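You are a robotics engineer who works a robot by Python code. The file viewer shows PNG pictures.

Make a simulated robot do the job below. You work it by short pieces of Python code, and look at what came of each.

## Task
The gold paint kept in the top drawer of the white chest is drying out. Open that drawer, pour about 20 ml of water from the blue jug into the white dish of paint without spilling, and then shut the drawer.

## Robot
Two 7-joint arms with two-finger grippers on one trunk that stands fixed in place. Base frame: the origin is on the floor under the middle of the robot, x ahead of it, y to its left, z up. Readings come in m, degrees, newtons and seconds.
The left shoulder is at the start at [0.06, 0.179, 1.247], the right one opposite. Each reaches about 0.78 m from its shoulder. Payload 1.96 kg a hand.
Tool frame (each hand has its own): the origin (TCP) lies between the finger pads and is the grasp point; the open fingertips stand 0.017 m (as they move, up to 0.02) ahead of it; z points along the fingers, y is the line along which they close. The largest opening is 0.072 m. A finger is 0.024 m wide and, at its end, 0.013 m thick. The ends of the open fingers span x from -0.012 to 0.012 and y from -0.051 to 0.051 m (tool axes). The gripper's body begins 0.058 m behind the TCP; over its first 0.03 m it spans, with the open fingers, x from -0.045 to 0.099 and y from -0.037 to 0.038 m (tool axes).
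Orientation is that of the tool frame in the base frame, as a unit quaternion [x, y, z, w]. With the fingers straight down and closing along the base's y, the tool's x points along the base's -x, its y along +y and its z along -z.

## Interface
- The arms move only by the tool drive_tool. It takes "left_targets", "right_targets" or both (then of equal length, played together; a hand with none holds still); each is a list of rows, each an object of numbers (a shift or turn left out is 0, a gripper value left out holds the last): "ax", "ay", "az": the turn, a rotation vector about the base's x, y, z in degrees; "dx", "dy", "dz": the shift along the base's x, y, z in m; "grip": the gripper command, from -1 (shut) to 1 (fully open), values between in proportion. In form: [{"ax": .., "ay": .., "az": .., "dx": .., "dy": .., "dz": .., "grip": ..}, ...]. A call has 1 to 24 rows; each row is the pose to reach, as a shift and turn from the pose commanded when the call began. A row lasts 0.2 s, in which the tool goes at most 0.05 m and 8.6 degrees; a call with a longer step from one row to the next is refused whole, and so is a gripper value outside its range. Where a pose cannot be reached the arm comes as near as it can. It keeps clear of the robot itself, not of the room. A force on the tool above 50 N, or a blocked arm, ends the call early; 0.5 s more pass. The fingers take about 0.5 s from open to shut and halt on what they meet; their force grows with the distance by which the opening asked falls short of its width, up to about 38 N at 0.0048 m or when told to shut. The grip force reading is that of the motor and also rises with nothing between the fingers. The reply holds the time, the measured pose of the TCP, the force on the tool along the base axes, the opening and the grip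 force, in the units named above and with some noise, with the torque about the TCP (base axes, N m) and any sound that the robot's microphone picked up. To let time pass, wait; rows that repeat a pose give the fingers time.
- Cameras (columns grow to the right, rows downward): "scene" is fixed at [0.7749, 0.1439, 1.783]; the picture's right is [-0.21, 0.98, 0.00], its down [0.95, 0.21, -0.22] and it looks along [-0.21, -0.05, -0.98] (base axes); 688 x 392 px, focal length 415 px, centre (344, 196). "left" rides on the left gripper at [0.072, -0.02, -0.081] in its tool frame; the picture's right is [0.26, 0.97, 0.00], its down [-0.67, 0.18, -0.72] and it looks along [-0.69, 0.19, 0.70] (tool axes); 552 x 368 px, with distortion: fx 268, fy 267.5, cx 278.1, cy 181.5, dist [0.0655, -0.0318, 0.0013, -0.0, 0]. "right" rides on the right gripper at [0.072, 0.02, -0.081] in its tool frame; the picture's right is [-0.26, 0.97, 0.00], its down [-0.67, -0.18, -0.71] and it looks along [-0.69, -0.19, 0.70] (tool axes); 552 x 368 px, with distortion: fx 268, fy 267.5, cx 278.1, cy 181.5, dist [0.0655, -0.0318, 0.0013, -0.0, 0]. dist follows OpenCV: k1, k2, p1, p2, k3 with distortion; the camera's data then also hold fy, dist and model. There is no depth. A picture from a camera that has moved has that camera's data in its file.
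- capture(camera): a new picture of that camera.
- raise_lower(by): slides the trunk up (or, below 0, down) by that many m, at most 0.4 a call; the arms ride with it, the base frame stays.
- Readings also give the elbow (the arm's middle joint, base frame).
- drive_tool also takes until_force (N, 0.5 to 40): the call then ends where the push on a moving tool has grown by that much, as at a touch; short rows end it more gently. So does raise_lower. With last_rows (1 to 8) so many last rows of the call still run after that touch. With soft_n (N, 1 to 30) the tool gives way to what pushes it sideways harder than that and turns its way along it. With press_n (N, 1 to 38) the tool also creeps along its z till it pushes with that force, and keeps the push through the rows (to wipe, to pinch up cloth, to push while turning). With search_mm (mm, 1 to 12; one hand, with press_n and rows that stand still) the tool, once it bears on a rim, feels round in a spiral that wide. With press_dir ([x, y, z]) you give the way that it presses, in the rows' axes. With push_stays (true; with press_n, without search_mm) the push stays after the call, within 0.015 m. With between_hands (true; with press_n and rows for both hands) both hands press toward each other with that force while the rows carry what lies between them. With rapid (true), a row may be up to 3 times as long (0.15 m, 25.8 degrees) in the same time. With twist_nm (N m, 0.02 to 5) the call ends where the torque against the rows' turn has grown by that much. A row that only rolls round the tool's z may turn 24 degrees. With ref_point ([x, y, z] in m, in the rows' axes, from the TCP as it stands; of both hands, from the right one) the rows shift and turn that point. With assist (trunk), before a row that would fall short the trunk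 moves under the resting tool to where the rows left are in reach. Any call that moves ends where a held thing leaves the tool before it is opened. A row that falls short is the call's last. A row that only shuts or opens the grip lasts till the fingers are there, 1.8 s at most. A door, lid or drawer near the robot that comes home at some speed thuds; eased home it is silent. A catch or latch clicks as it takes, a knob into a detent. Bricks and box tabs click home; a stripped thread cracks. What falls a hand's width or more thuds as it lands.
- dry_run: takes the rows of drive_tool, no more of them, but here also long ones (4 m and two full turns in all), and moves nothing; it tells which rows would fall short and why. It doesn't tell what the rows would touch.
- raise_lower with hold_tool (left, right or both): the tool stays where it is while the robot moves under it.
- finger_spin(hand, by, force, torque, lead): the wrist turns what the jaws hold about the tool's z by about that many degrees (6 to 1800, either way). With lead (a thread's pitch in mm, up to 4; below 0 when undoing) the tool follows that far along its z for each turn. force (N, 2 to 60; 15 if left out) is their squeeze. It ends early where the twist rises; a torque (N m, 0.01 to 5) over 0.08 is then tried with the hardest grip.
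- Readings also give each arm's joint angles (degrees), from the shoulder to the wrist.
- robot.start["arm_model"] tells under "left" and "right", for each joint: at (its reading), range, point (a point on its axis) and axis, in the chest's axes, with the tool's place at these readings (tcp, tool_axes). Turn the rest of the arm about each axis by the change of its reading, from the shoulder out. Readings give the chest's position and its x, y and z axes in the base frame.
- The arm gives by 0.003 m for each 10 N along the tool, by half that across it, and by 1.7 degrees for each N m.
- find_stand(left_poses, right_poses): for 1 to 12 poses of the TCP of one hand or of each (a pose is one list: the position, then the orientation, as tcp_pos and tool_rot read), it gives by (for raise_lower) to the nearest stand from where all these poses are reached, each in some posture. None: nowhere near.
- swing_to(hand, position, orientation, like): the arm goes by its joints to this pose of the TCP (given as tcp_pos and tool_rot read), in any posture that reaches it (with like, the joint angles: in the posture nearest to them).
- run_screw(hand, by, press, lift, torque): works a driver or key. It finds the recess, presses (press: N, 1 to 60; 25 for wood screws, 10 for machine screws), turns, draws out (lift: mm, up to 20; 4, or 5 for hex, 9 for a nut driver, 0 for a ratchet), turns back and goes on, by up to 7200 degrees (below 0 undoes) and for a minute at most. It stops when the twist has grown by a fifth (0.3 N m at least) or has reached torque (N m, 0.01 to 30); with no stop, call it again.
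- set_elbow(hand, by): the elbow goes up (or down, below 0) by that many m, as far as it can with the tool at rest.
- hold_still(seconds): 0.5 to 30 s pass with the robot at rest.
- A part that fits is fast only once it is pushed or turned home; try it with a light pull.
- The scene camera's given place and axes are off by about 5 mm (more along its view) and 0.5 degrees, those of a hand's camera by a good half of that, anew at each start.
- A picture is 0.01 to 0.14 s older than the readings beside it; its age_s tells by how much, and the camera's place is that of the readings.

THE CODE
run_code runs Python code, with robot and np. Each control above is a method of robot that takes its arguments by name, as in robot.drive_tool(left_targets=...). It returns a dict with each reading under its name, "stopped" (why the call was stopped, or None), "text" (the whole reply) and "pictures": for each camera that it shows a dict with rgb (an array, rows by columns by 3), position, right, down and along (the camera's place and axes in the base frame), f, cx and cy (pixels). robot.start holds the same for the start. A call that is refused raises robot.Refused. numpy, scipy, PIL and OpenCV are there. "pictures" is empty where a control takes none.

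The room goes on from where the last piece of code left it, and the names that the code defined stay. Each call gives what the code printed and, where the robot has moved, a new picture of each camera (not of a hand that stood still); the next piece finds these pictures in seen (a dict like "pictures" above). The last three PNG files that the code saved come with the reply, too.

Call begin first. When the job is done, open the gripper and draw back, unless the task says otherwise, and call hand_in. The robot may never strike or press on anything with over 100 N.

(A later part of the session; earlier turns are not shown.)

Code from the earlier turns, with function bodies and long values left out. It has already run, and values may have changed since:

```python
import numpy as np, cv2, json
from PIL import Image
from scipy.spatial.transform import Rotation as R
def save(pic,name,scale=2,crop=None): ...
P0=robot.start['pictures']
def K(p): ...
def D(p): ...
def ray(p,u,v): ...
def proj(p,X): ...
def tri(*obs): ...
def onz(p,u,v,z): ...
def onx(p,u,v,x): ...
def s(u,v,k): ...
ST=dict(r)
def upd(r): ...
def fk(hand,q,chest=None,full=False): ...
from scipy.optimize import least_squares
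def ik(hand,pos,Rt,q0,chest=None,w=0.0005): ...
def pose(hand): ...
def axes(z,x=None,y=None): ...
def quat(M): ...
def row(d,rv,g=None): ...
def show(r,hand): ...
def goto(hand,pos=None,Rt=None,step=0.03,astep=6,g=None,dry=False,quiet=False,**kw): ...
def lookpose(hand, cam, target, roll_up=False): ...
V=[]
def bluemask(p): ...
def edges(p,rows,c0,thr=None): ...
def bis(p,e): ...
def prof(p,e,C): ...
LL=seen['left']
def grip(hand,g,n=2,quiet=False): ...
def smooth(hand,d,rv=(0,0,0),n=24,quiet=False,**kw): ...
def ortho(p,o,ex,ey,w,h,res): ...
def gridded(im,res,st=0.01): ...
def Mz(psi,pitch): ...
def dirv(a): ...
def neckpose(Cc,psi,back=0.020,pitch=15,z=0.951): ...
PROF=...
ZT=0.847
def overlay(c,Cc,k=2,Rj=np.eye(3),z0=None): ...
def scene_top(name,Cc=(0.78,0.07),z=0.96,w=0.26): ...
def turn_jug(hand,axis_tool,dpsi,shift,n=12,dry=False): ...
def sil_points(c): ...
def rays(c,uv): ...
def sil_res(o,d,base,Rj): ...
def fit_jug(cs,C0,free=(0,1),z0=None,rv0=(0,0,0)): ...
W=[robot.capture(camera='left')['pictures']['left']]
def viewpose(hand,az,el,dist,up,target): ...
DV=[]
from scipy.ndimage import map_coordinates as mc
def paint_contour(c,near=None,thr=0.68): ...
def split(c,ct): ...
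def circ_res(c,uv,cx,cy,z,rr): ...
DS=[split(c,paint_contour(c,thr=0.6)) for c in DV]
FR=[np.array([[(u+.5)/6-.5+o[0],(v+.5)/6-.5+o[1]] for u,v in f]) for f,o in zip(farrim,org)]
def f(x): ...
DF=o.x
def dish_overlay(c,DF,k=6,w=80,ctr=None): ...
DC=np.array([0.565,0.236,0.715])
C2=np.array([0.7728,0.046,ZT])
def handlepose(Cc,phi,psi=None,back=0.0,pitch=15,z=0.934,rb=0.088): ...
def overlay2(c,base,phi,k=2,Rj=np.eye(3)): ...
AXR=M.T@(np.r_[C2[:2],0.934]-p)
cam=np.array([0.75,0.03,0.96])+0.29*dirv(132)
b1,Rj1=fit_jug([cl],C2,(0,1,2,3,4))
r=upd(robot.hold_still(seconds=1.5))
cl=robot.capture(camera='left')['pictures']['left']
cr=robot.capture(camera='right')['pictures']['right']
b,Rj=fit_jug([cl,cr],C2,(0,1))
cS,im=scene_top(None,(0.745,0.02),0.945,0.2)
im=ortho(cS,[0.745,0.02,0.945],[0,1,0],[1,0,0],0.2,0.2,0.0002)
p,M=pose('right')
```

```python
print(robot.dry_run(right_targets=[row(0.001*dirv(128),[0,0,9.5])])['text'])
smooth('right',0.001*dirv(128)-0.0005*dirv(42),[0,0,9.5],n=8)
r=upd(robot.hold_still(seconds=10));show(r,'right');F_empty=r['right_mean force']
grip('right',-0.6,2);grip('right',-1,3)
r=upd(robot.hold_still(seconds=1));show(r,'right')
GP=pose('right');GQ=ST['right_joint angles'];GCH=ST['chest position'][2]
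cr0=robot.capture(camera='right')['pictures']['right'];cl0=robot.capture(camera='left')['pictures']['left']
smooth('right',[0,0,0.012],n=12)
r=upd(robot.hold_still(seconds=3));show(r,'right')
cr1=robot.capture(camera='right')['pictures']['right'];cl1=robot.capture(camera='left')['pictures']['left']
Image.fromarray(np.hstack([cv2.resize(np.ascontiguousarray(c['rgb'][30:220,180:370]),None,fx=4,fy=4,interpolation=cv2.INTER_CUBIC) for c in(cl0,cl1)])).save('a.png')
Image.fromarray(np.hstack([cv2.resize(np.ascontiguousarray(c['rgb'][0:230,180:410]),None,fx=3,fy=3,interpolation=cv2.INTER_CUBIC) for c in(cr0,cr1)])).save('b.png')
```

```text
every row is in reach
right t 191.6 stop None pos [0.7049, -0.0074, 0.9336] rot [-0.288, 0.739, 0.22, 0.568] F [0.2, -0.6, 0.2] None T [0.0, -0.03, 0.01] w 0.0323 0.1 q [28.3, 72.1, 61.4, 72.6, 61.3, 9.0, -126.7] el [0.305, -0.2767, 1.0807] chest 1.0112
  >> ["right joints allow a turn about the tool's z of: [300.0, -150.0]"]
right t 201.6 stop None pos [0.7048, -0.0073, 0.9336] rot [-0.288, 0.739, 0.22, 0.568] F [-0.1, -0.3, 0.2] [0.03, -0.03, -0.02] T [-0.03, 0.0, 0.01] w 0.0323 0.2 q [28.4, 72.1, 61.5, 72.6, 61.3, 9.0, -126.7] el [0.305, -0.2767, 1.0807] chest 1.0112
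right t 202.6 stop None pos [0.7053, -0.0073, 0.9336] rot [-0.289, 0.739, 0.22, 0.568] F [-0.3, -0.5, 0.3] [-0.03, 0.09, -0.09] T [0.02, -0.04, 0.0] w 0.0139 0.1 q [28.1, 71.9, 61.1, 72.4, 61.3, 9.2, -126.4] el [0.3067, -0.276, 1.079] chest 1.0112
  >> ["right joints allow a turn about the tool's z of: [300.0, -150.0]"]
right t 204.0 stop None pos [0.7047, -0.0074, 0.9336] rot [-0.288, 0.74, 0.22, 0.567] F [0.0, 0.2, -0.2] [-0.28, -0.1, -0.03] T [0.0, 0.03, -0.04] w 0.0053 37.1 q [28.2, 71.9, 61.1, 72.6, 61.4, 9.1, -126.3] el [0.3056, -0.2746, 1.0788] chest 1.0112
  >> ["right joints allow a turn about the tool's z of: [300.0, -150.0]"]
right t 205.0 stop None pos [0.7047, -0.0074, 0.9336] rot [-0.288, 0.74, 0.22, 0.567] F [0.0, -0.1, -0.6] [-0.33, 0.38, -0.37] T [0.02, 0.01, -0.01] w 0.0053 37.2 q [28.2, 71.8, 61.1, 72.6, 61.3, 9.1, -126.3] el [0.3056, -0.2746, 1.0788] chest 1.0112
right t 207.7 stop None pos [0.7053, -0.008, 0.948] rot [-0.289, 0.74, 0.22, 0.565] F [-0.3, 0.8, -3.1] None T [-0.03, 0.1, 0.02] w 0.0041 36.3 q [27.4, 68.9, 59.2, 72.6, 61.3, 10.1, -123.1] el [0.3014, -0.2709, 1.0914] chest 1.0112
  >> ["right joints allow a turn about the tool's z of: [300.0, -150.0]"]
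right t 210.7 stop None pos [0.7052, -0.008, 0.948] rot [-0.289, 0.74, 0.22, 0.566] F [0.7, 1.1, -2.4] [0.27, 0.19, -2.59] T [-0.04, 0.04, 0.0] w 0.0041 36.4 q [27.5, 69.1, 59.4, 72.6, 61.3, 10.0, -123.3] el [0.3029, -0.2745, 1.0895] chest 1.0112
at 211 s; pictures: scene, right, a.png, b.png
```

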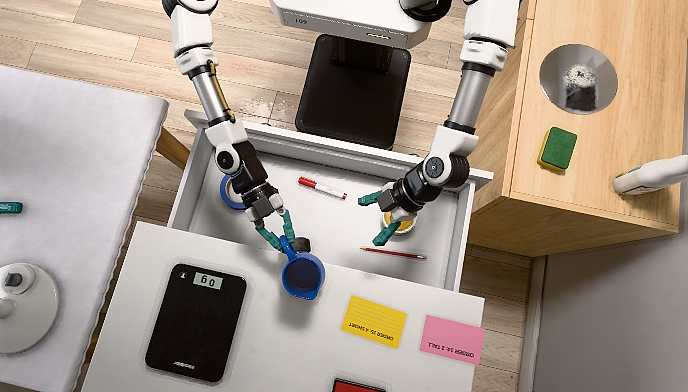

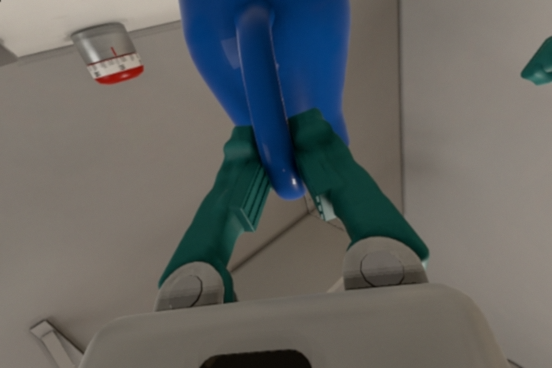

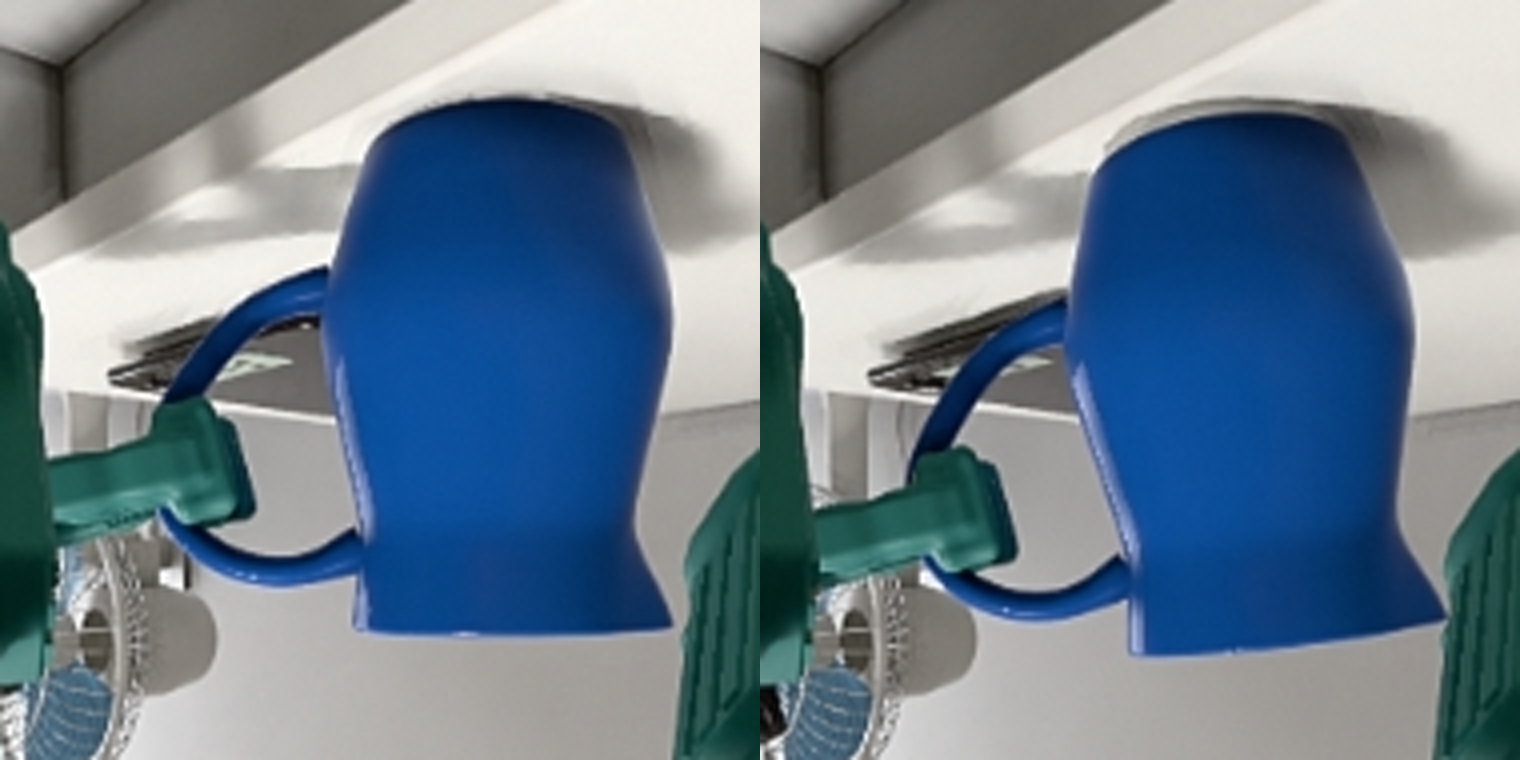

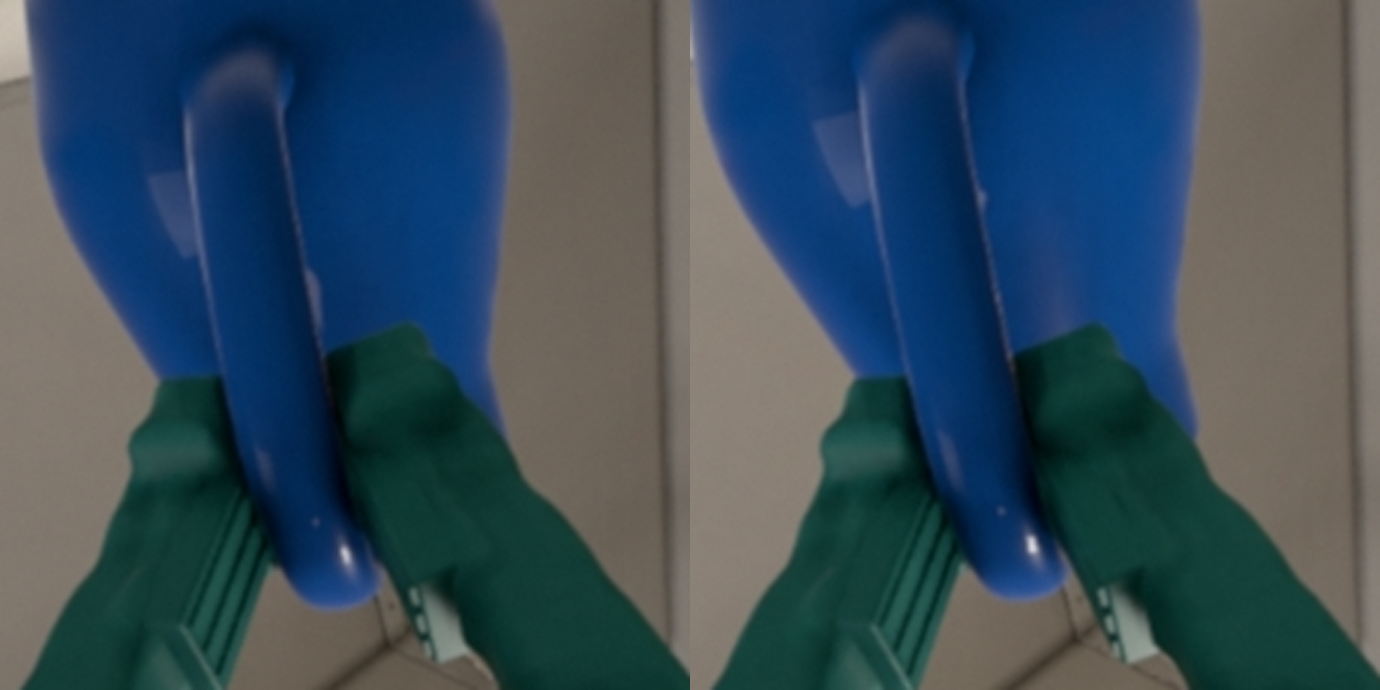

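```python
for k in range(3):
    smooth('right',[0,0,-0.004],n=5,quiet=True)
    r=upd(robot.hold_still(seconds=2));show(r,'right')
cl1=robot.capture(camera='left')['pictures']['left']
Image.fromarray(np.hstack([cv2.resize(np.ascontiguousarray(c['rgb'][30:220,180:370]),None,fx=4,fy=4,interpolation=cv2.INTER_CUBIC) for c in(cl0,cl1)])).save('a.png')
```

```text
right t 214.1 stop None pos [0.7055, -0.0097, 0.9441] rot [-0.289, 0.74, 0.22, 0.567] F [-1.2, -0.6, -0.8] [-0.93, -1.0, 0.21] T [0.06, -0.03, 0.01] w 0.0041 36.1 q [28.2, 70.2, 60.3, 72.8, 61.2, 9.7, -124.5] el [0.3039, -0.2747, 1.0848] chest 1.0112
right t 217.5 stop None pos [0.7065, -0.0086, 0.9401] rot [-0.288, 0.739, 0.22, 0.568] F [-2.2, -0.3, -0.8] [-1.15, -1.35, -0.37] T [-0.02, -0.07, -0.02] w 0.0038 36.6 q [27.9, 70.9, 60.4, 72.3, 61.0, 9.6, -124.9] el [0.3047, -0.2721, 1.0828] chest 1.0112
right t 220.6 stop None pos [0.7059, -0.0103, 0.9365] rot [-0.287, 0.74, 0.22, 0.567] F [-0.8, -0.6, -0.3] [-1.13, -1.22, -0.37] T [0.01, 0.05, 0.02] w 0.0038 36.4 q [28.3, 71.7, 61.0, 72.6, 60.8, 9.3, -125.6] el [0.3062, -0.2777, 1.0797] chest 1.0112
at 221 s; pictures: scene, right, a.png
```

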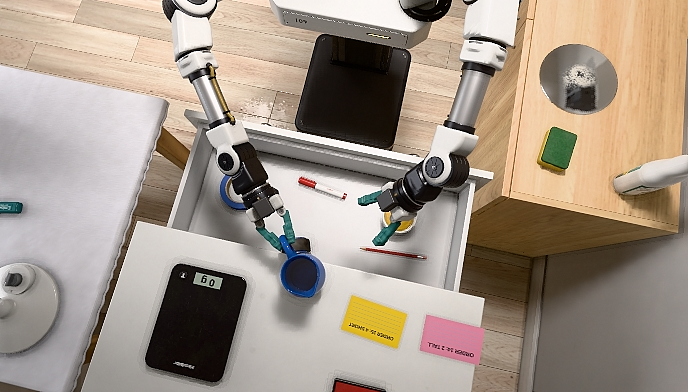

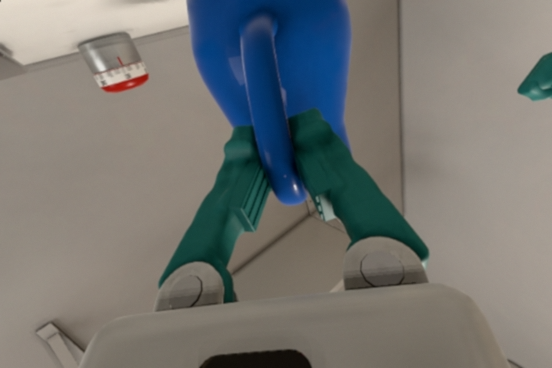

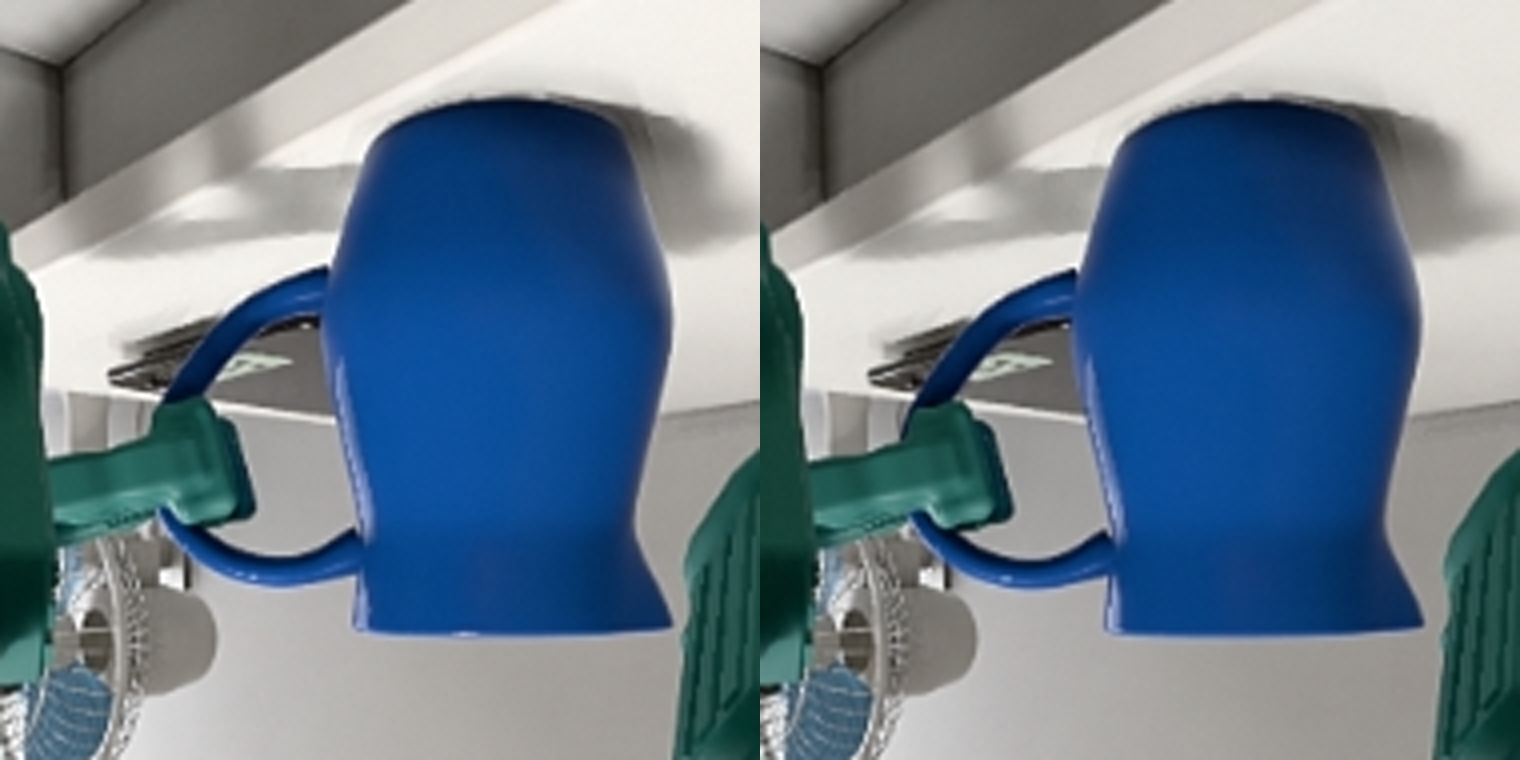

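```python
grip('right',-0.7,2);grip('right',-0.1,3)
goto('left',[0.62,0.20,1.08],Mz(-30,25),step=0.02,astep=4)
p,M=pose('left')
for k in range(2):
    p,M=pose('left')
    rows=[row([0,0,0],M[:,2]*(-7.5*j)) for j in range(1,13)]
    print(robot.dry_run(left_targets=rows)['text'])
    r=upd(robot.drive_tool(left_targets=rows));show(r,'left')
Mup=Mz(-30,25)@R.from_euler('z',180,degrees=True).as_matrix()
print(goto('left',[0.695,0.11,1.07],Mup,dry=True))
goto('left',[0.695,0.11,1.07],Mup,step=0.02)
robot.hold_still(seconds=0.5)
JI=[robot.capture(camera='left')['pictures']['left']]
u,v=proj(JI[0],[0.766,0.047,0.96])[0].astype(int);print(u,v)
save(JI[0],'a.png',5,(max(0,u-100),max(0,v-90),u+100,v+90))
```

```text
right t 221.6 stop None pos [0.7053, -0.0071, 0.937] rot [-0.288, 0.74, 0.221, 0.567] F [0.3, 0.3, -0.4] [-0.59, -0.73, -0.39] T [-0.01, 0.02, 0.01] w 0.0106 0.0 q [28.1, 71.6, 60.9, 72.5, 60.8, 9.3, -125.4] el [0.3019, -0.2751, 1.0807] chest 1.0112
  >> ["right joints allow a turn about the tool's z of: [300.0, -150.0]"]
right t 222.8 stop None pos [0.7052, -0.0073, 0.937] rot [-0.288, 0.74, 0.22, 0.566] F [-0.1, -1.1, 0.1] [-0.12, -0.08, 0.21] T [-0.01, -0.02, 0.01] w 0.0321 0.1 q [28.1, 71.5, 60.7, 72.5, 60.8, 9.4, -125.3] el [0.3019, -0.2751, 1.0807] chest 1.0112
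  >> ["right joints allow a turn about the tool's z of: [300.0, -150.0]"]
left t 225.0 stop None pos [0.6185, 0.1984, 1.0777] rot [0.218, 0.815, -0.141, 0.517] F [0.1, 0.4, 1.0] None T [0.02, 0.04, 0.01] w 0.0717 0.1 q [54.7, 27.2, 51.3, 94.6, 53.2, 26.5, -86.8] el [0.1638, 0.2779, 1.2426] chest 1.0112
  >> ["left joints allow a turn about the tool's z of: [170.0, -270.0]"]
every row is in reach
left t 227.8 stop None pos [0.6189, 0.1984, 1.0774] rot [-0.424, 0.731, -0.466, 0.264] F [0.2, 0.6, -0.1] None T [0.0, 0.01, 0.0] w 0.0717 0.0 q [43.6, 22.8, 36.1, 94.5, 64.1, 31.4, -2.3] el [0.1684, 0.2527, 1.248] chest 1.0112
  >> ["left joints allow a turn about the tool's z of: [260.0, -180.0]"]
every row is in reach
left t 230.6 stop None pos [0.619, 0.2009, 1.0779] rot [0.817, -0.22, 0.513, 0.143] F [0.0, 0.1, -0.8] None T [0.01, -0.03, -0.01] w 0.0717 0.2 q [34.9, 21.2, 24.9, 93.6, 68.0, 35.0, 86.7] el [0.1745, 0.2382, 1.2517] chest 1.0112
  >> ["left joints allow a turn about the tool's z of: [350.0, -80.0]"]
every row is in reach
left t 232.3 stop None pos [0.6972, 0.1066, 1.0698] rot [0.815, -0.22, 0.518, 0.139] F [-0.9, 0.6, -0.2] None T [0.02, -0.01, 0.01] w 0.0717 0.0 q [14.6, 35.0, 19.6, 74.2, 55.6, 24.4, 103.5] el [0.2366, 0.2136, 1.2122] chest 1.0112
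  >> ["left joints allow a turn about the tool's z of: [350.0, -70.0]"]
280 125
at 233 s; pictures: scene, right, left, a.png
```

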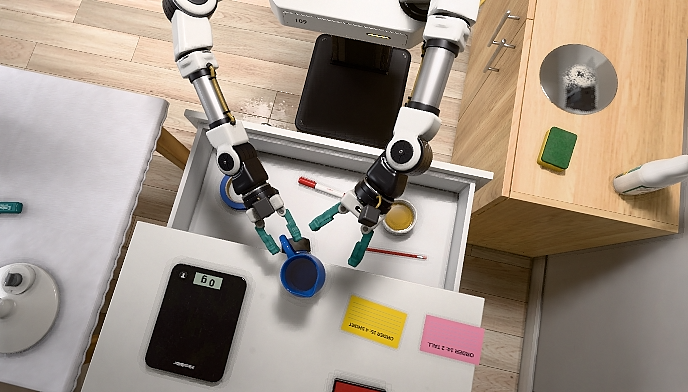

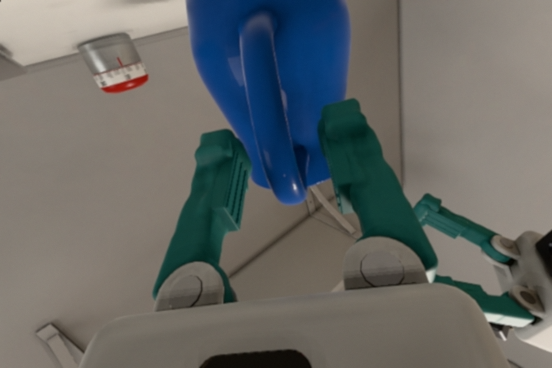

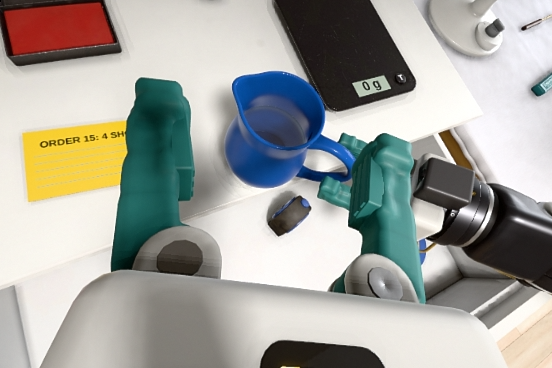

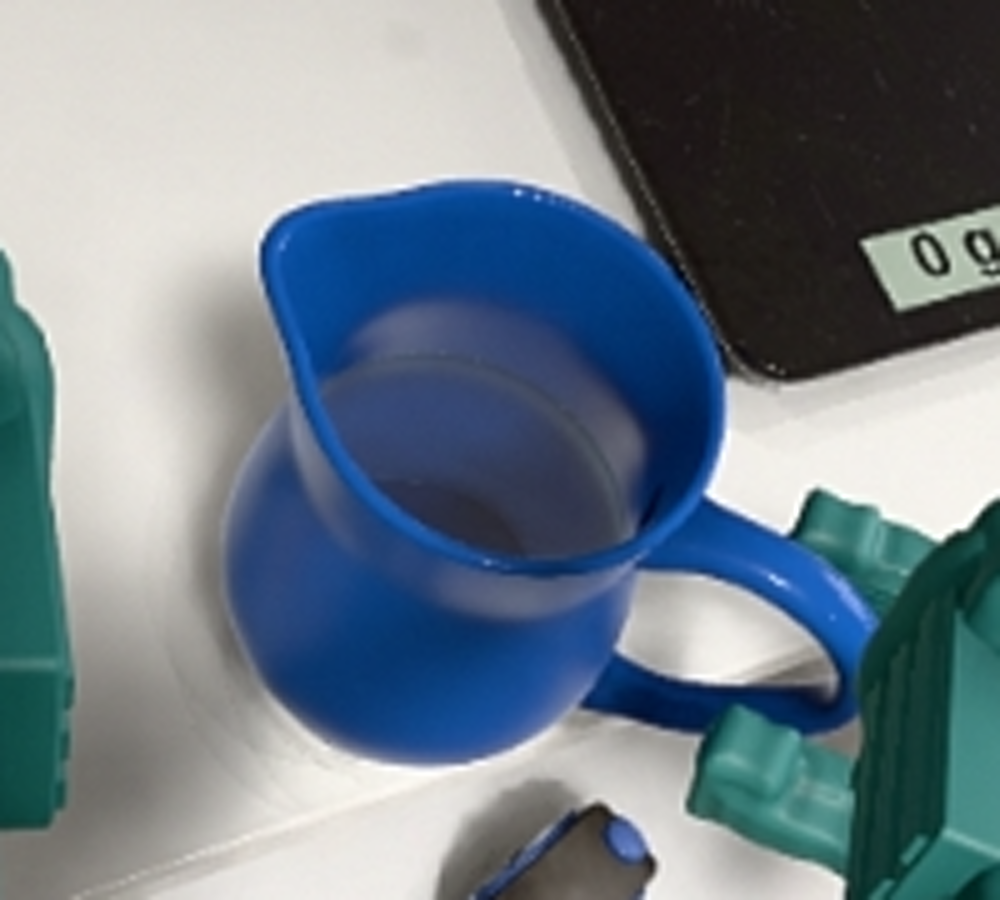

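```python
c=JI[0];o0=np.array([180,35])
def cv(pts,k=5,o0=o0): return (np.array(pts,float)+.5)/k-.5+o0
rim=cv([(480,186),(560,197),(640,243),(700,320),(719,400),(700,490),(640,548),(560,570),(470,558),(390,515),(335,450)])
o=least_squares(lambda x:circ_res(c,rim,x[0],x[1],0.971,x[2])*1000,[0.766,0.047,0.037],x_scale=0.001);print(o.x,np.abs(o.fun).max())
cj=o.x
wl=cv([(340,373),(380,358),(430,353),(490,367),(550,402),(595,452),(617,500)])
def rin(h): return np.interp(h,PROF[:,0],PROF[:,1])-0.003
o=least_squares(lambda x:circ_res(c,wl,cj[0],cj[1],ZT+x[0],rin(x[0]))*1000,[0.06],x_scale=0.001);print('level',o.x,o.fun)
HL=o.x[0]
oo,d=rays(c,cv([(272,238)]));X=oo+d[0]*(0.971-oo[2])/d[0,2];print('lip',X,np.hypot(*(X[:2]-cj[:2])),np.degrees(np.arctan2(*(X[:2]-cj[:2])[::-1])))
hs=np.arange(0.004,0.124,0.00025)+0.000125
def vol(theta,lip=(0.047,0.124),head=0):
    th=np.radians(theta);z=lip[1]*np.cos(th)-lip[0]*np.sin(th)+head
    r_=rin(hs);s0=np.clip((hs*np.cos(th)-z)/np.sin(th),-r_,r_)
    A=r_**2*np.arccos(s0/r_)-s0*np.sqrt(r_**2-s0**2)
    sm=(2/3*(r_**2-s0**2)**1.5)
    return A.sum()*0.00025*1e6, sm.sum()/A.sum(), (A*hs).sum()/A.sum()
V0=(np.pi*rin(hs[hs<HL])**2).sum()*0.00025*1e6;print('V0',V0)
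for th in range(30,80,5):print(th,np.round(vol(th),4))
```

```text
[0.7757 0.0428 0.0387] 0.7686702044400542
level [0.0665] [ 1.1515  1.0526  0.9281 -0.005  -0.7956 -1.0476 -0.933 ]
lip [0.8111 0.0759 0.971 ] 0.048424798534665144 43.103911891487826
V0 317.99074295804144
30 [443.6577   0.0014   0.05  ]
35 [419.3476   0.0021   0.0478]
40 [388.9591   0.0031   0.0453]
45 [350.66     0.0049   0.0427]
50 [304.9426   0.0073   0.0402]
55 [252.506    0.0107   0.0379]
60 [194.9642   0.0152   0.0365]
65 [140.0696   0.0201   0.0354]
70 [91.4392  0.025   0.0345]
75 [50.6587  0.0299  0.0338]
at 233 s; pictures: none, as the robot has not moved
```

```python
UP=R.from_euler('z',180,degrees=True).as_matrix()
CU=[]
for pos,psi,pit in(([0.72,0.17,1.05],0,10),([0.70,0.24,0.98],10,5),([0.60,0.27,0.95],0,35),([0.57,0.255,0.88],0,45)):
    M=Mz(psi,pit)@UP
    t=goto('left',pos,M,dry=True);print(t)
    if not t.startswith('every'):continue
    goto('left',pos,M,step=0.025,astep=5)
    robot.hold_still(seconds=0.5)
    CU.append(robot.capture(camera='left')['pictures']['left'])
Image.fromarray(np.vstack([np.hstack([c['rgb'] for c in CU[:2]]),np.hstack([c['rgb'] for c in CU[-2:]])])).save('a.png')
u,v=proj(CU[-1],DC)[0].astype(int);save(CU[-1],'b.png',6,(u-80,max(0,v-80),u+80,v+80));print(u,v)
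```

```text
every row is in reach
left t 234.5 stop None pos [0.7171, 0.1743, 1.0513] rot [0.765, 0.002, 0.645, -0.001] F [0.9, 0.2, 0.0] None T [0.01, -0.01, -0.02] w 0.0717 0.1 q [45.0, 63.7, 76.9, 86.1, 29.9, -35.3, 93.9] el [0.2621, 0.3267, 1.1223] chest 1.0114
  >> ["left joints allow a turn about the tool's z of: [360.0, -140.0]"]
every row is in reach
left t 236.2 stop None pos [0.7031, 0.2392, 0.9822] rot [0.734, 0.063, 0.674, -0.058] F [-0.1, -0.2, -0.2] None T [0.01, 0.0, -0.01] w 0.0717 0.1 q [51.1, 74.8, 75.0, 91.9, 7.6, -47.1, 106.1] el [0.2486, 0.3616, 1.0704] chest 1.0114
  >> ["left joints allow a turn about the tool's z of: [360.0, -120.0]"]
every row is in reach
left t 238.6 stop None pos [0.599, 0.2704, 0.9463] rot [0.887, 0.0, 0.461, -0.003] F [0.0, -0.6, 0.0] None T [0.01, -0.01, -0.02] w 0.0717 0.1 q [66.7, 46.2, 67.7, 109.1, 63.0, -20.2, 79.0] el [0.1699, 0.3531, 1.1899] chest 1.0114
  >> ["left joints allow a turn about the tool's z of: [360.0, -150.0]"]
every row is in reach
left t 240.2 stop None pos [0.5677, 0.2541, 0.8769] rot [0.924, 0.002, 0.382, 0.0] F [0.9, 0.2, 1.0] None T [-0.03, 0.04, -0.01] w 0.0717 0.0 q [62.4, 47.9, 61.6, 113.2, 68.0, -22.6, 76.4] el [0.1851, 0.3538, 1.1795] chest 1.0114
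  >> ["left joints allow a turn about the tool's z of: [360.0, -150.0]"]
265 176
at 241 s; pictures: scene, left, a.png, b.png
```

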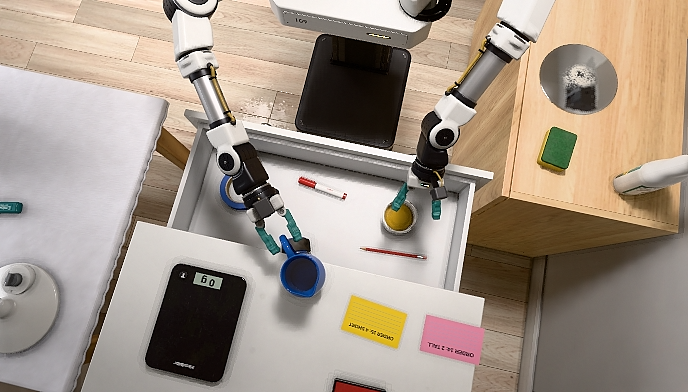

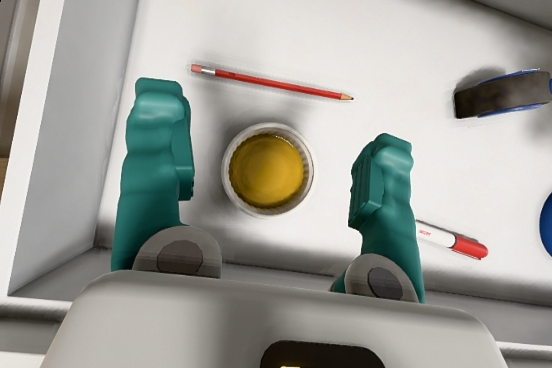

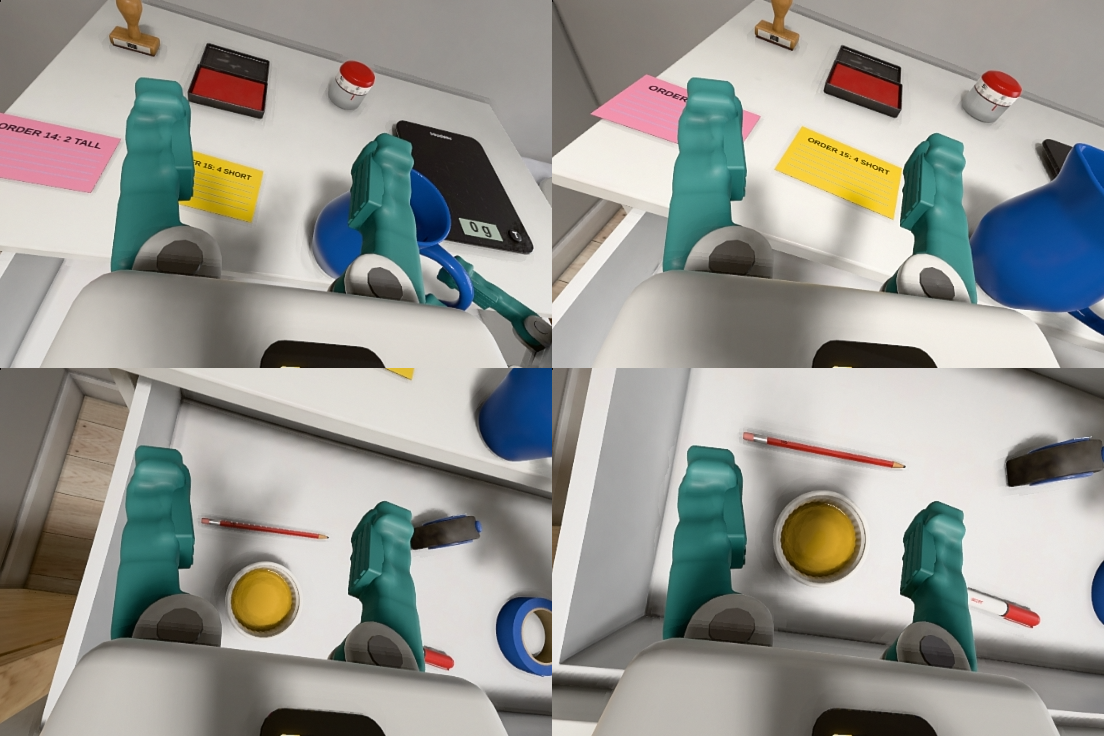

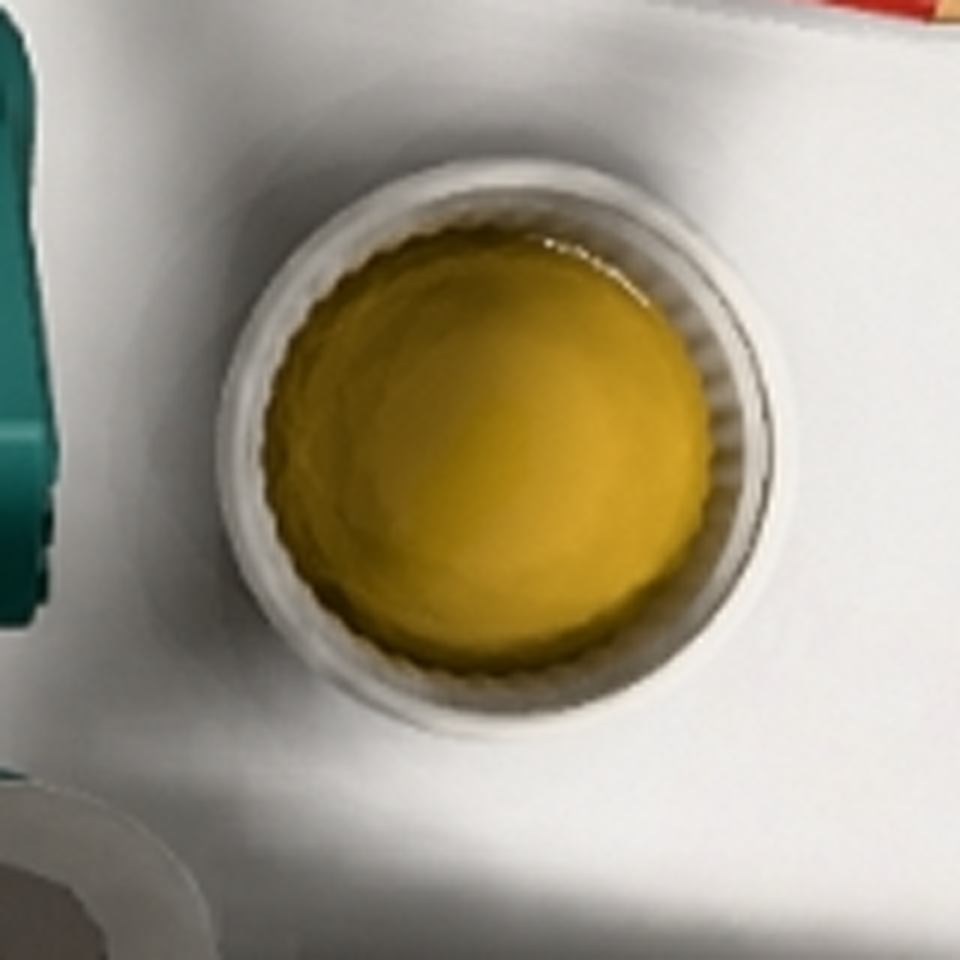

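```python
def corr(c,x):
    # x: shift (camera axes, m) and turn (camera axes, rad*0.1)
    A=np.c_[c['right'],c['down'],c['along']]
    U,_,Vt=np.linalg.svd(A);A=U@Vt
    A2=A@R.from_rotvec(np.array(x[3:6])*10).as_matrix()
    d=dict(c);d['position']=np.array(c['position'])+A@np.array(x[:3]);d['right'],d['down'],d['along']=A2.T
    return d
def quad_edges(c,Q):
    im=c['rgb'].astype(float);out=[]
    ch=im[...,0]-np.minimum(im[...,1],im[...,2]); lum=im.sum(2)
    q=proj(c,Q)
    if ((Q-c['position'])@np.array(c['along'])).min()<0.05: return out
    cen=q.mean(0)
    for i in range(4):
        for a in np.linspace(0.12,0.88,10):
            X=Q[i]*(1-a)+Q[(i+1)%4]*a;u=proj(c,X)[0];tg=proj(c,X+(Q[(i+1)%4]-Q[i])*0.01)[0]-u
            nn=np.array([tg[1],-tg[0]]);nn/=np.linalg.norm(nn)
            if nn@(u-cen)<0:nn=-nn
            t=np.arange(-9,9.01,0.25);xs=u[0]+t*nn[0];ys=u[1]+t*nn[1]
            if xs.min()<2 or ys.min()<2 or xs.max()>549 or ys.max()>365:continue
            v=mc(ch,[ys,xs],order=1);l=mc(lum,[ys,xs],order=1)
            if v[:4].mean()<60 or v[-4:].mean()>25 or v[-4:].mean()<-8 or l[-4:].mean()<480:continue
            hi=np.percentile(v,85);lo=v[-4:].mean();m=(hi+lo)/2
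            k=np.where((v[:-1]>=m)&(v[1:]<m))[0]
            if len(k)==0:continue
            k=k[-1];tt=t[k]+0.25*(v[k]-m)/(v[k]-v[k+1])
            out.append((i,u[0]+tt*nn[0],u[1]+tt*nn[1]))
    return out
def quad(cx,cy,z,yaw,w,h):
    a=dirv(yaw);b=dirv(yaw+90)
    return np.array([[cx,cy,z]])+np.array([-a*h-b*w,a*h-b*w,a*h+b*w,-a*h+b*w])/2
cards0=[[0.8315,0.2158,-5.3,0.128,0.076],[0.829,0.381,-1,0.128,0.076]]
views=[P0['left']]+V+[LL,W[0],W[1],cl,cl0,JI[0],CU[0],CU[1]]
OBS=[]
for c in views:
    for j,cd in enumerate(cards0):
        e=quad_edges(c,quad(cd[0],cd[1],0.847,cd[2],cd[3],cd[4]))
        if len(e)>=4: OBS.append((c,j,np.array(e)))
print([(j,len(e)) for c,j,e in OBS])
pen=[(DV[0],198+185/6-.5,14+931/6-.5),(DV[2],198+802/6-.5,14+850/6-.5),(CU[3],353.5,98.5),(CU[2],328,169.5)]
def top_contour(c,thr=0.62):
    return paint_contour(c,thr=thr)[::3]
TC=[top_contour(CU[2]),top_contour(CU[3])]
def fcal(x):
    he=x[:6];zc=x[6];e=[]
    for c,j,ob in OBS:
        cc=corr(c,he);cd=x[7+5*j:12+5*j];Q=quad(cd[0],cd[1],zc,cd[2]*1000,cd[3],cd[4])
        o,d=rays(cc,ob[:,1:]);idx=ob[:,0].astype(int)
        n=np.cross(Q[idx]-o,Q[(idx+1)%4]-o);n/=np.linalg.norm(n,axis=1,keepdims=True)
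        e.append((n*d).sum(1)*268*0.5)
    for c,u,v in pen: e.append(proj(corr(c,he),x[17:20])[0]-[u,v])
    cx,cy,zr,rr,zl,rl=x[20:26]
    for c,(n_,f_),fr in zip(DV,DS,FR):
        cc=corr(c,he)
        e+=[circ_res(cc,n_[::6],cx,cy,zr,rr)*300,circ_res(cc,f_[::6],cx,cy,zl,rl)*300,circ_res(cc,fr,cx,cy,zr,rr)*600]
    for c,ct in zip(CU[2:],TC): e.append(circ_res(corr(c,he),ct[::2],cx,cy,zl,rl)*300)
    e.append(he[:3]/0.003*0.5);e.append(he[3:]*10/np.radians(0.3)*0.5)
    return np.concatenate(e)
x0=np.r_[np.zeros(6),0.847,cards0[0],cards0[1],0.6673,0.1517,0.69,DF];x0[[9,14]]/=1000
print('before',np.sqrt(np.mean(fcal(x0)**2)))
o=least_squares(fcal,x0,loss='soft_l1',f_scale=0.4,x_scale=0.001);print(np.sqrt(np.mean(o.fun**2)),np.median(np.abs(o.fun)))
HE=o.x[:6];print(HE[:3],np.degrees(HE[3:]*10));print(o.x[6:17]);print(o.x[17:20]);print(o.x[20:26]);DF=o.x[20:26]
Image.fromarray(np.hstack([dish_overlay(corr(c,HE),DF,4,65) for c in [DV[0],DV[2],CU[3]]])).save('a.png')
```

```text
[(0, 7), (1, 28), (0, 36), (0, 40), (0, 38), (1, 7), (0, 39), (1, 22), (0, 21), (0, 19), (0, 19), (0, 19), (0, 20), (1, 17), (0, 37), (1, 9)]
before 1.09994228210464
0.3262726627970595 0.13392364073074448
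[-0.0009  0.0019  0.0046] [-0.2976  0.1941 -0.0953]
[ 0.8519  0.8304  0.2131 -0.0058  0.1271  0.0768  0.8301  0.4247 -0.0009
  0.212   0.0769]
[0.6673 0.1518 0.6945]
[0.5673 0.2341 0.7369 0.0398 0.7115 0.038 ]
at 241 s; pictures: a.png
```

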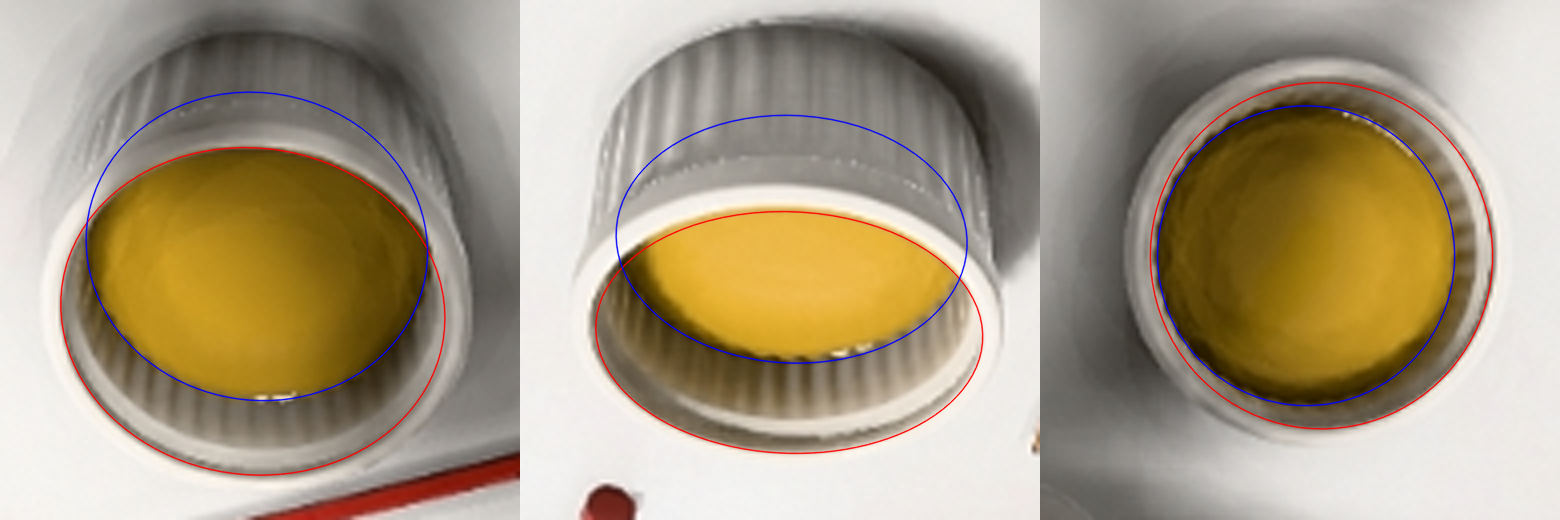

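```python
def cap(cam):
    c=robot.capture(camera=cam)['pictures'][cam]
    return corr(c,HE) if cam=='left' else c
ZT=0.8515
PROF0=PROF.copy()
Vc=[corr(c,HE) for c in V]
ob=[rays(c,sil_points(c)) for c in Vc]
def f(x):
    global PROF
    PROF=PROF0*[x[3],x[2]]
    return np.concatenate([sil_res(o,d,np.array([x[0],x[1],ZT]),np.eye(3)) for o,d in ob])*1000
o=least_squares(f,[0.7965,0.0915,0.98,0.98],loss='cauchy',f_scale=0.5,x_scale=[0.001,0.001,0.01,0.01]);print(o.x,np.median(np.abs(o.fun)))
PROF=PROF0*[o.x[3],o.x[2]];JC0=o.x[:2].copy();print(PROF)
W1=corr(W[1],HE);C2c,_=fit_jug([corr(W[0],HE),W1],C2)
Image.fromarray(gridded(ortho(W1,np.r_[C2c[:2],ZT+0.06]+0.02*dirv(-117),dirv(-117),[0,0,-1],0.18,0.15,0.00015),0.00015)).save('a.png')
c=corr(JI[0],HE);H=PROF[-1,0]
o=least_squares(lambda x:circ_res(c,rim,x[0],x[1],ZT+H,x[2])*1000,[0.766,0.047,0.037],x_scale=0.001);print(o.x,np.abs(o.fun).max());cj=o.x
o=least_squares(lambda x:circ_res(c,wl,cj[0],cj[1],ZT+x[0],rin(x[0]))*1000,[0.06],x_scale=0.001);print('level',o.x,o.fun);HL=o.x[0]
oo,d=rays(c,cv([(272,238)]));X=oo+d[0]*(ZT+H-oo[2])/d[0,2];print('lip',X,np.hypot(*(X[:2]-cj[:2])),np.degrees(np.arctan2(*(X[:2]-cj[:2])[::-1])))
fit_jug([corr(cl1,HE)],C2)
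```

```text
[0.7961 0.0915 0.9796 0.9979] 0.41126952395923017
[[0.     0.0338]
 [0.014  0.0384]
 [0.0269 0.0426]
 [0.0379 0.0451]
 [0.0469 0.0456]
 [0.0559 0.0441]
 [0.0699 0.0413]
 [0.0848 0.0379]
 [0.0998 0.0353]
 [0.1038 0.0353]
 [0.1237 0.0375]]
fit [0.7734 0.046  0.8515] rv [0. 0. 0.] n 551 med 1.5630129282933336
[0.7689 0.0474 0.0367] 0.6638187485007718
level [0.0672] [ 0.6213  0.7075  0.7823  0.0863 -0.5347 -0.7764 -0.7816]
lip [0.8024 0.079  0.9752] 0.04606512611492598 43.27395595035985
fit [0.7688 0.0467 0.8515] rv [0. 0. 0.] n 259 med 0.8334506070044659
at 241 s; pictures: a.png
```

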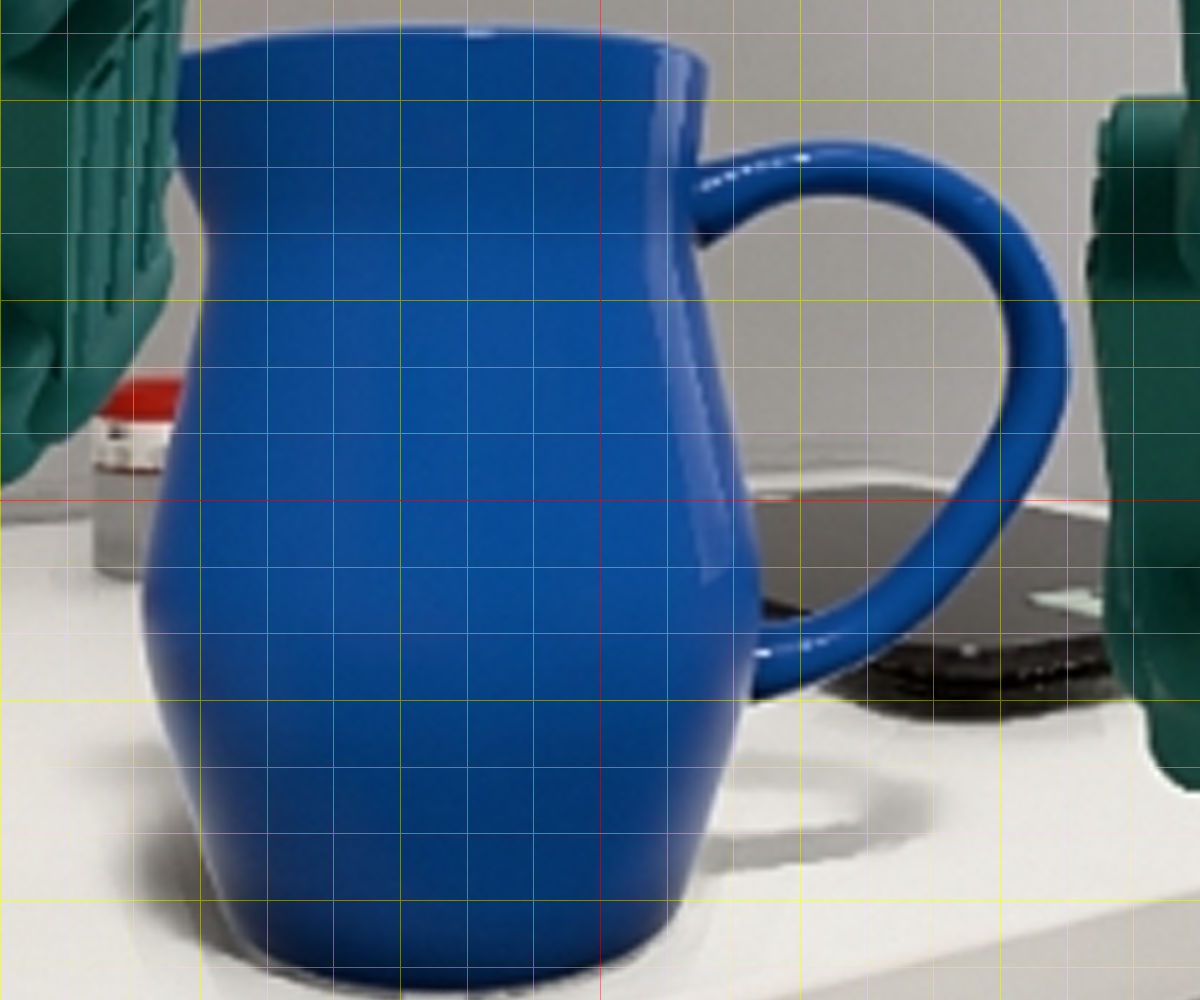

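```python
HAND=np.array([[0.0365,0.105],[0.045,0.1075],[0.0575,0.110],[0.07,0.107],[0.082,0.097],[0.0865,0.088],[0.088,0.081],[0.085,0.068],[0.077,0.056],[0.066,0.044],[0.056,0.039],[0.045,0.036]])
C3=np.array([0.7688,0.047,ZT]);PHI=-136.7
goto('left',[0.58,0.24,1.02],Mz(-30,35)@UP,step=0.025,astep=5)
for k in range(2):
    p,M=pose('left')
    rows=[row([0,0,0],M[:,2]*(7.5*j)) for j in range(1,13)]
    print(robot.dry_run(left_targets=rows)['text'])
    r=upd(robot.drive_tool(left_targets=rows));show(r,'left')
tg=C3+0.03*dirv(PHI)+[0,0,0.105]
cam=tg+0.22*dirv(133)+[0,0,0.0]
pL,ML=lookpose('left',cam,tg)
print(pL,goto('left',pL,ML,dry=True))
goto('left',pL,ML,step=0.02,astep=4)
def rootpose(Cc,phi,back=0.0,h=0.1055,rr=0.055):
    return np.array([Cc[0],Cc[1],ZT+h])+(rr+back)*dirv(phi),Mz(phi+180,0)
p,M=rootpose(C3,PHI,0.03)
print(p,goto('right',p,M,dry=True))
goto('right',p,M,step=0.008,astep=2.5)
p,M=rootpose(C3,PHI,0.008)
goto('right',p,M,step=0.005,until_force=3)
robot.hold_still(seconds=0.5)
cl=cap('left');cr=cap('right')
def side(cl,name=None,res=0.00015,ctr=None,phi=None,w=0.18,h=0.15):
    im=gridded(ortho(cl,C3+0.02*dirv(PHI)+[0,0,0.07] if ctr is None else ctr,dirv(PHI if phi is None else phi),[0,0,-1],w,h,res),res)
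    if name:Image.fromarray(im).save(name)
    return im
side(cl,'a.png')
cS,im=scene_top(None);Image.fromarray(ortho(cS,[0.735,0.015,0.965],[0,1,0],[1,0,0],0.18,0.18,0.0002)).save('b.png')
```

```text
left t 242.6 stop None pos [0.5806, 0.2402, 1.0245] rot [0.857, -0.23, 0.446, 0.118] F [0.9, 0.1, 1.0] None T [0.02, 0.01, 0.01] w 0.0717 0.1 q [77.7, 68.1, 95.6, 100.6, 120.3, -36.5, -9.8] el [0.1481, 0.4145, 1.1147] chest 1.0091
  >> ["left joints allow a turn about the tool's z of: [170.0, -210.0]"]
every row is in reach
left t 245.5 stop None pos [0.581, 0.2397, 1.0241] rot [-0.441, 0.77, -0.399, 0.23] F [0.4, -0.1, -0.3] None T [0.01, -0.03, -0.03] w 0.0717 0.1 q [75.4, 80.2, 103.7, 100.5, 105.3, -46.5, -93.8] el [0.1551, 0.4276, 1.0637] chest 1.0091
  >> ["left joints allow a turn about the tool's z of: [80.0, -300.0]"]
left hand would fall short: row 12 (row 12: joint 7 at its end (1 is at the shoulder); short by 0.001 m and 9.0 degrees; another posture of the arm reaches the last pose; with assist the robot looks for a place from which the rows are in reach)
left t 248.4 stop None pos [0.5818, 0.2379, 1.0241] rot [0.165, 0.871, -0.155, 0.435] F [-0.3, -0.3, -0.5] None T [0.02, 0.0, 0.0] w 0.0717 0.1 q [70.1, 95.4, 115.1, 100.3, 90.4, -60.4, -172.8] el [0.1782, 0.4251, 0.9981] chest 1.0091
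  >> ['left hand out of reach, approached as far as the arm can: row 12 (row 12: joint 7 at its end (1 is at the shoulder); short by 0.001 m and 9.0 degrees)', "left joints allow a turn about the tool's z of: [0.0, -340.0]"]
[0.6721 0.1069 0.9508] left hand would fall short: row 1, 2, 3, 4, 5, 6, 7 (row 1: joint 7 at its end (1 is at the shoulder); short by 0.024 m and 5.0 degrees; another posture of the arm reaches the last pose; with assist the robot looks for a place from which the rows are in reach)
left t 249.0 stop None pos [0.5813, 0.2388, 1.0217] rot [0.165, 0.872, -0.156, 0.434] F [0.2, -0.1, -0.6] None T [0.02, -0.03, 0.0] w 0.0717 0.0 q [70.4, 95.2, 114.2, 100.5, 90.5, -59.7, -172.7] el [0.1788, 0.4209, 1.0015] chest 1.011
  >> ['left hand out of reach, approached as far as the arm can: row 1 (row 1: joint 7 at its end (1 is at the shoulder); short by 0.017 m and 4.0 degrees)', "left joints allow a turn about the tool's z of: [0.0, -360.0]"]
[ 0.7069 -0.0113  0.957 ] every row is in reach
right t 250.8 stop None pos [0.7076, -0.0122, 0.9566] rot [-0.261, 0.656, 0.261, 0.658] F [0.1, 0.7, 0.8] None T [-0.02, -0.02, -0.01] w 0.0321 0.0 q [34.6, 90.8, 81.3, 72.3, 59.2, 10.5, -148.0] el [0.3008, -0.3041, 1.0018] chest 1.011
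  >> ["right joints allow a turn about the tool's z of: [330.0, -130.0]"]
right t 252.2 stop None pos [0.7236, 0.0027, 0.9553] rot [-0.262, 0.655, 0.262, 0.658] F [-0.1, 0.0, 0.1] None T [-0.02, -0.01, 0.01] w 0.0321 0.1 q [28.6, 89.2, 78.3, 64.8, 58.8, 13.2, -143.8] el [0.3138, -0.2768, 1.0087] chest 1.0109
  >> ["right joints allow a turn about the tool's z of: [320.0, -120.0]"]
at 253 s; pictures: scene, right, left, a.png, b.png
```

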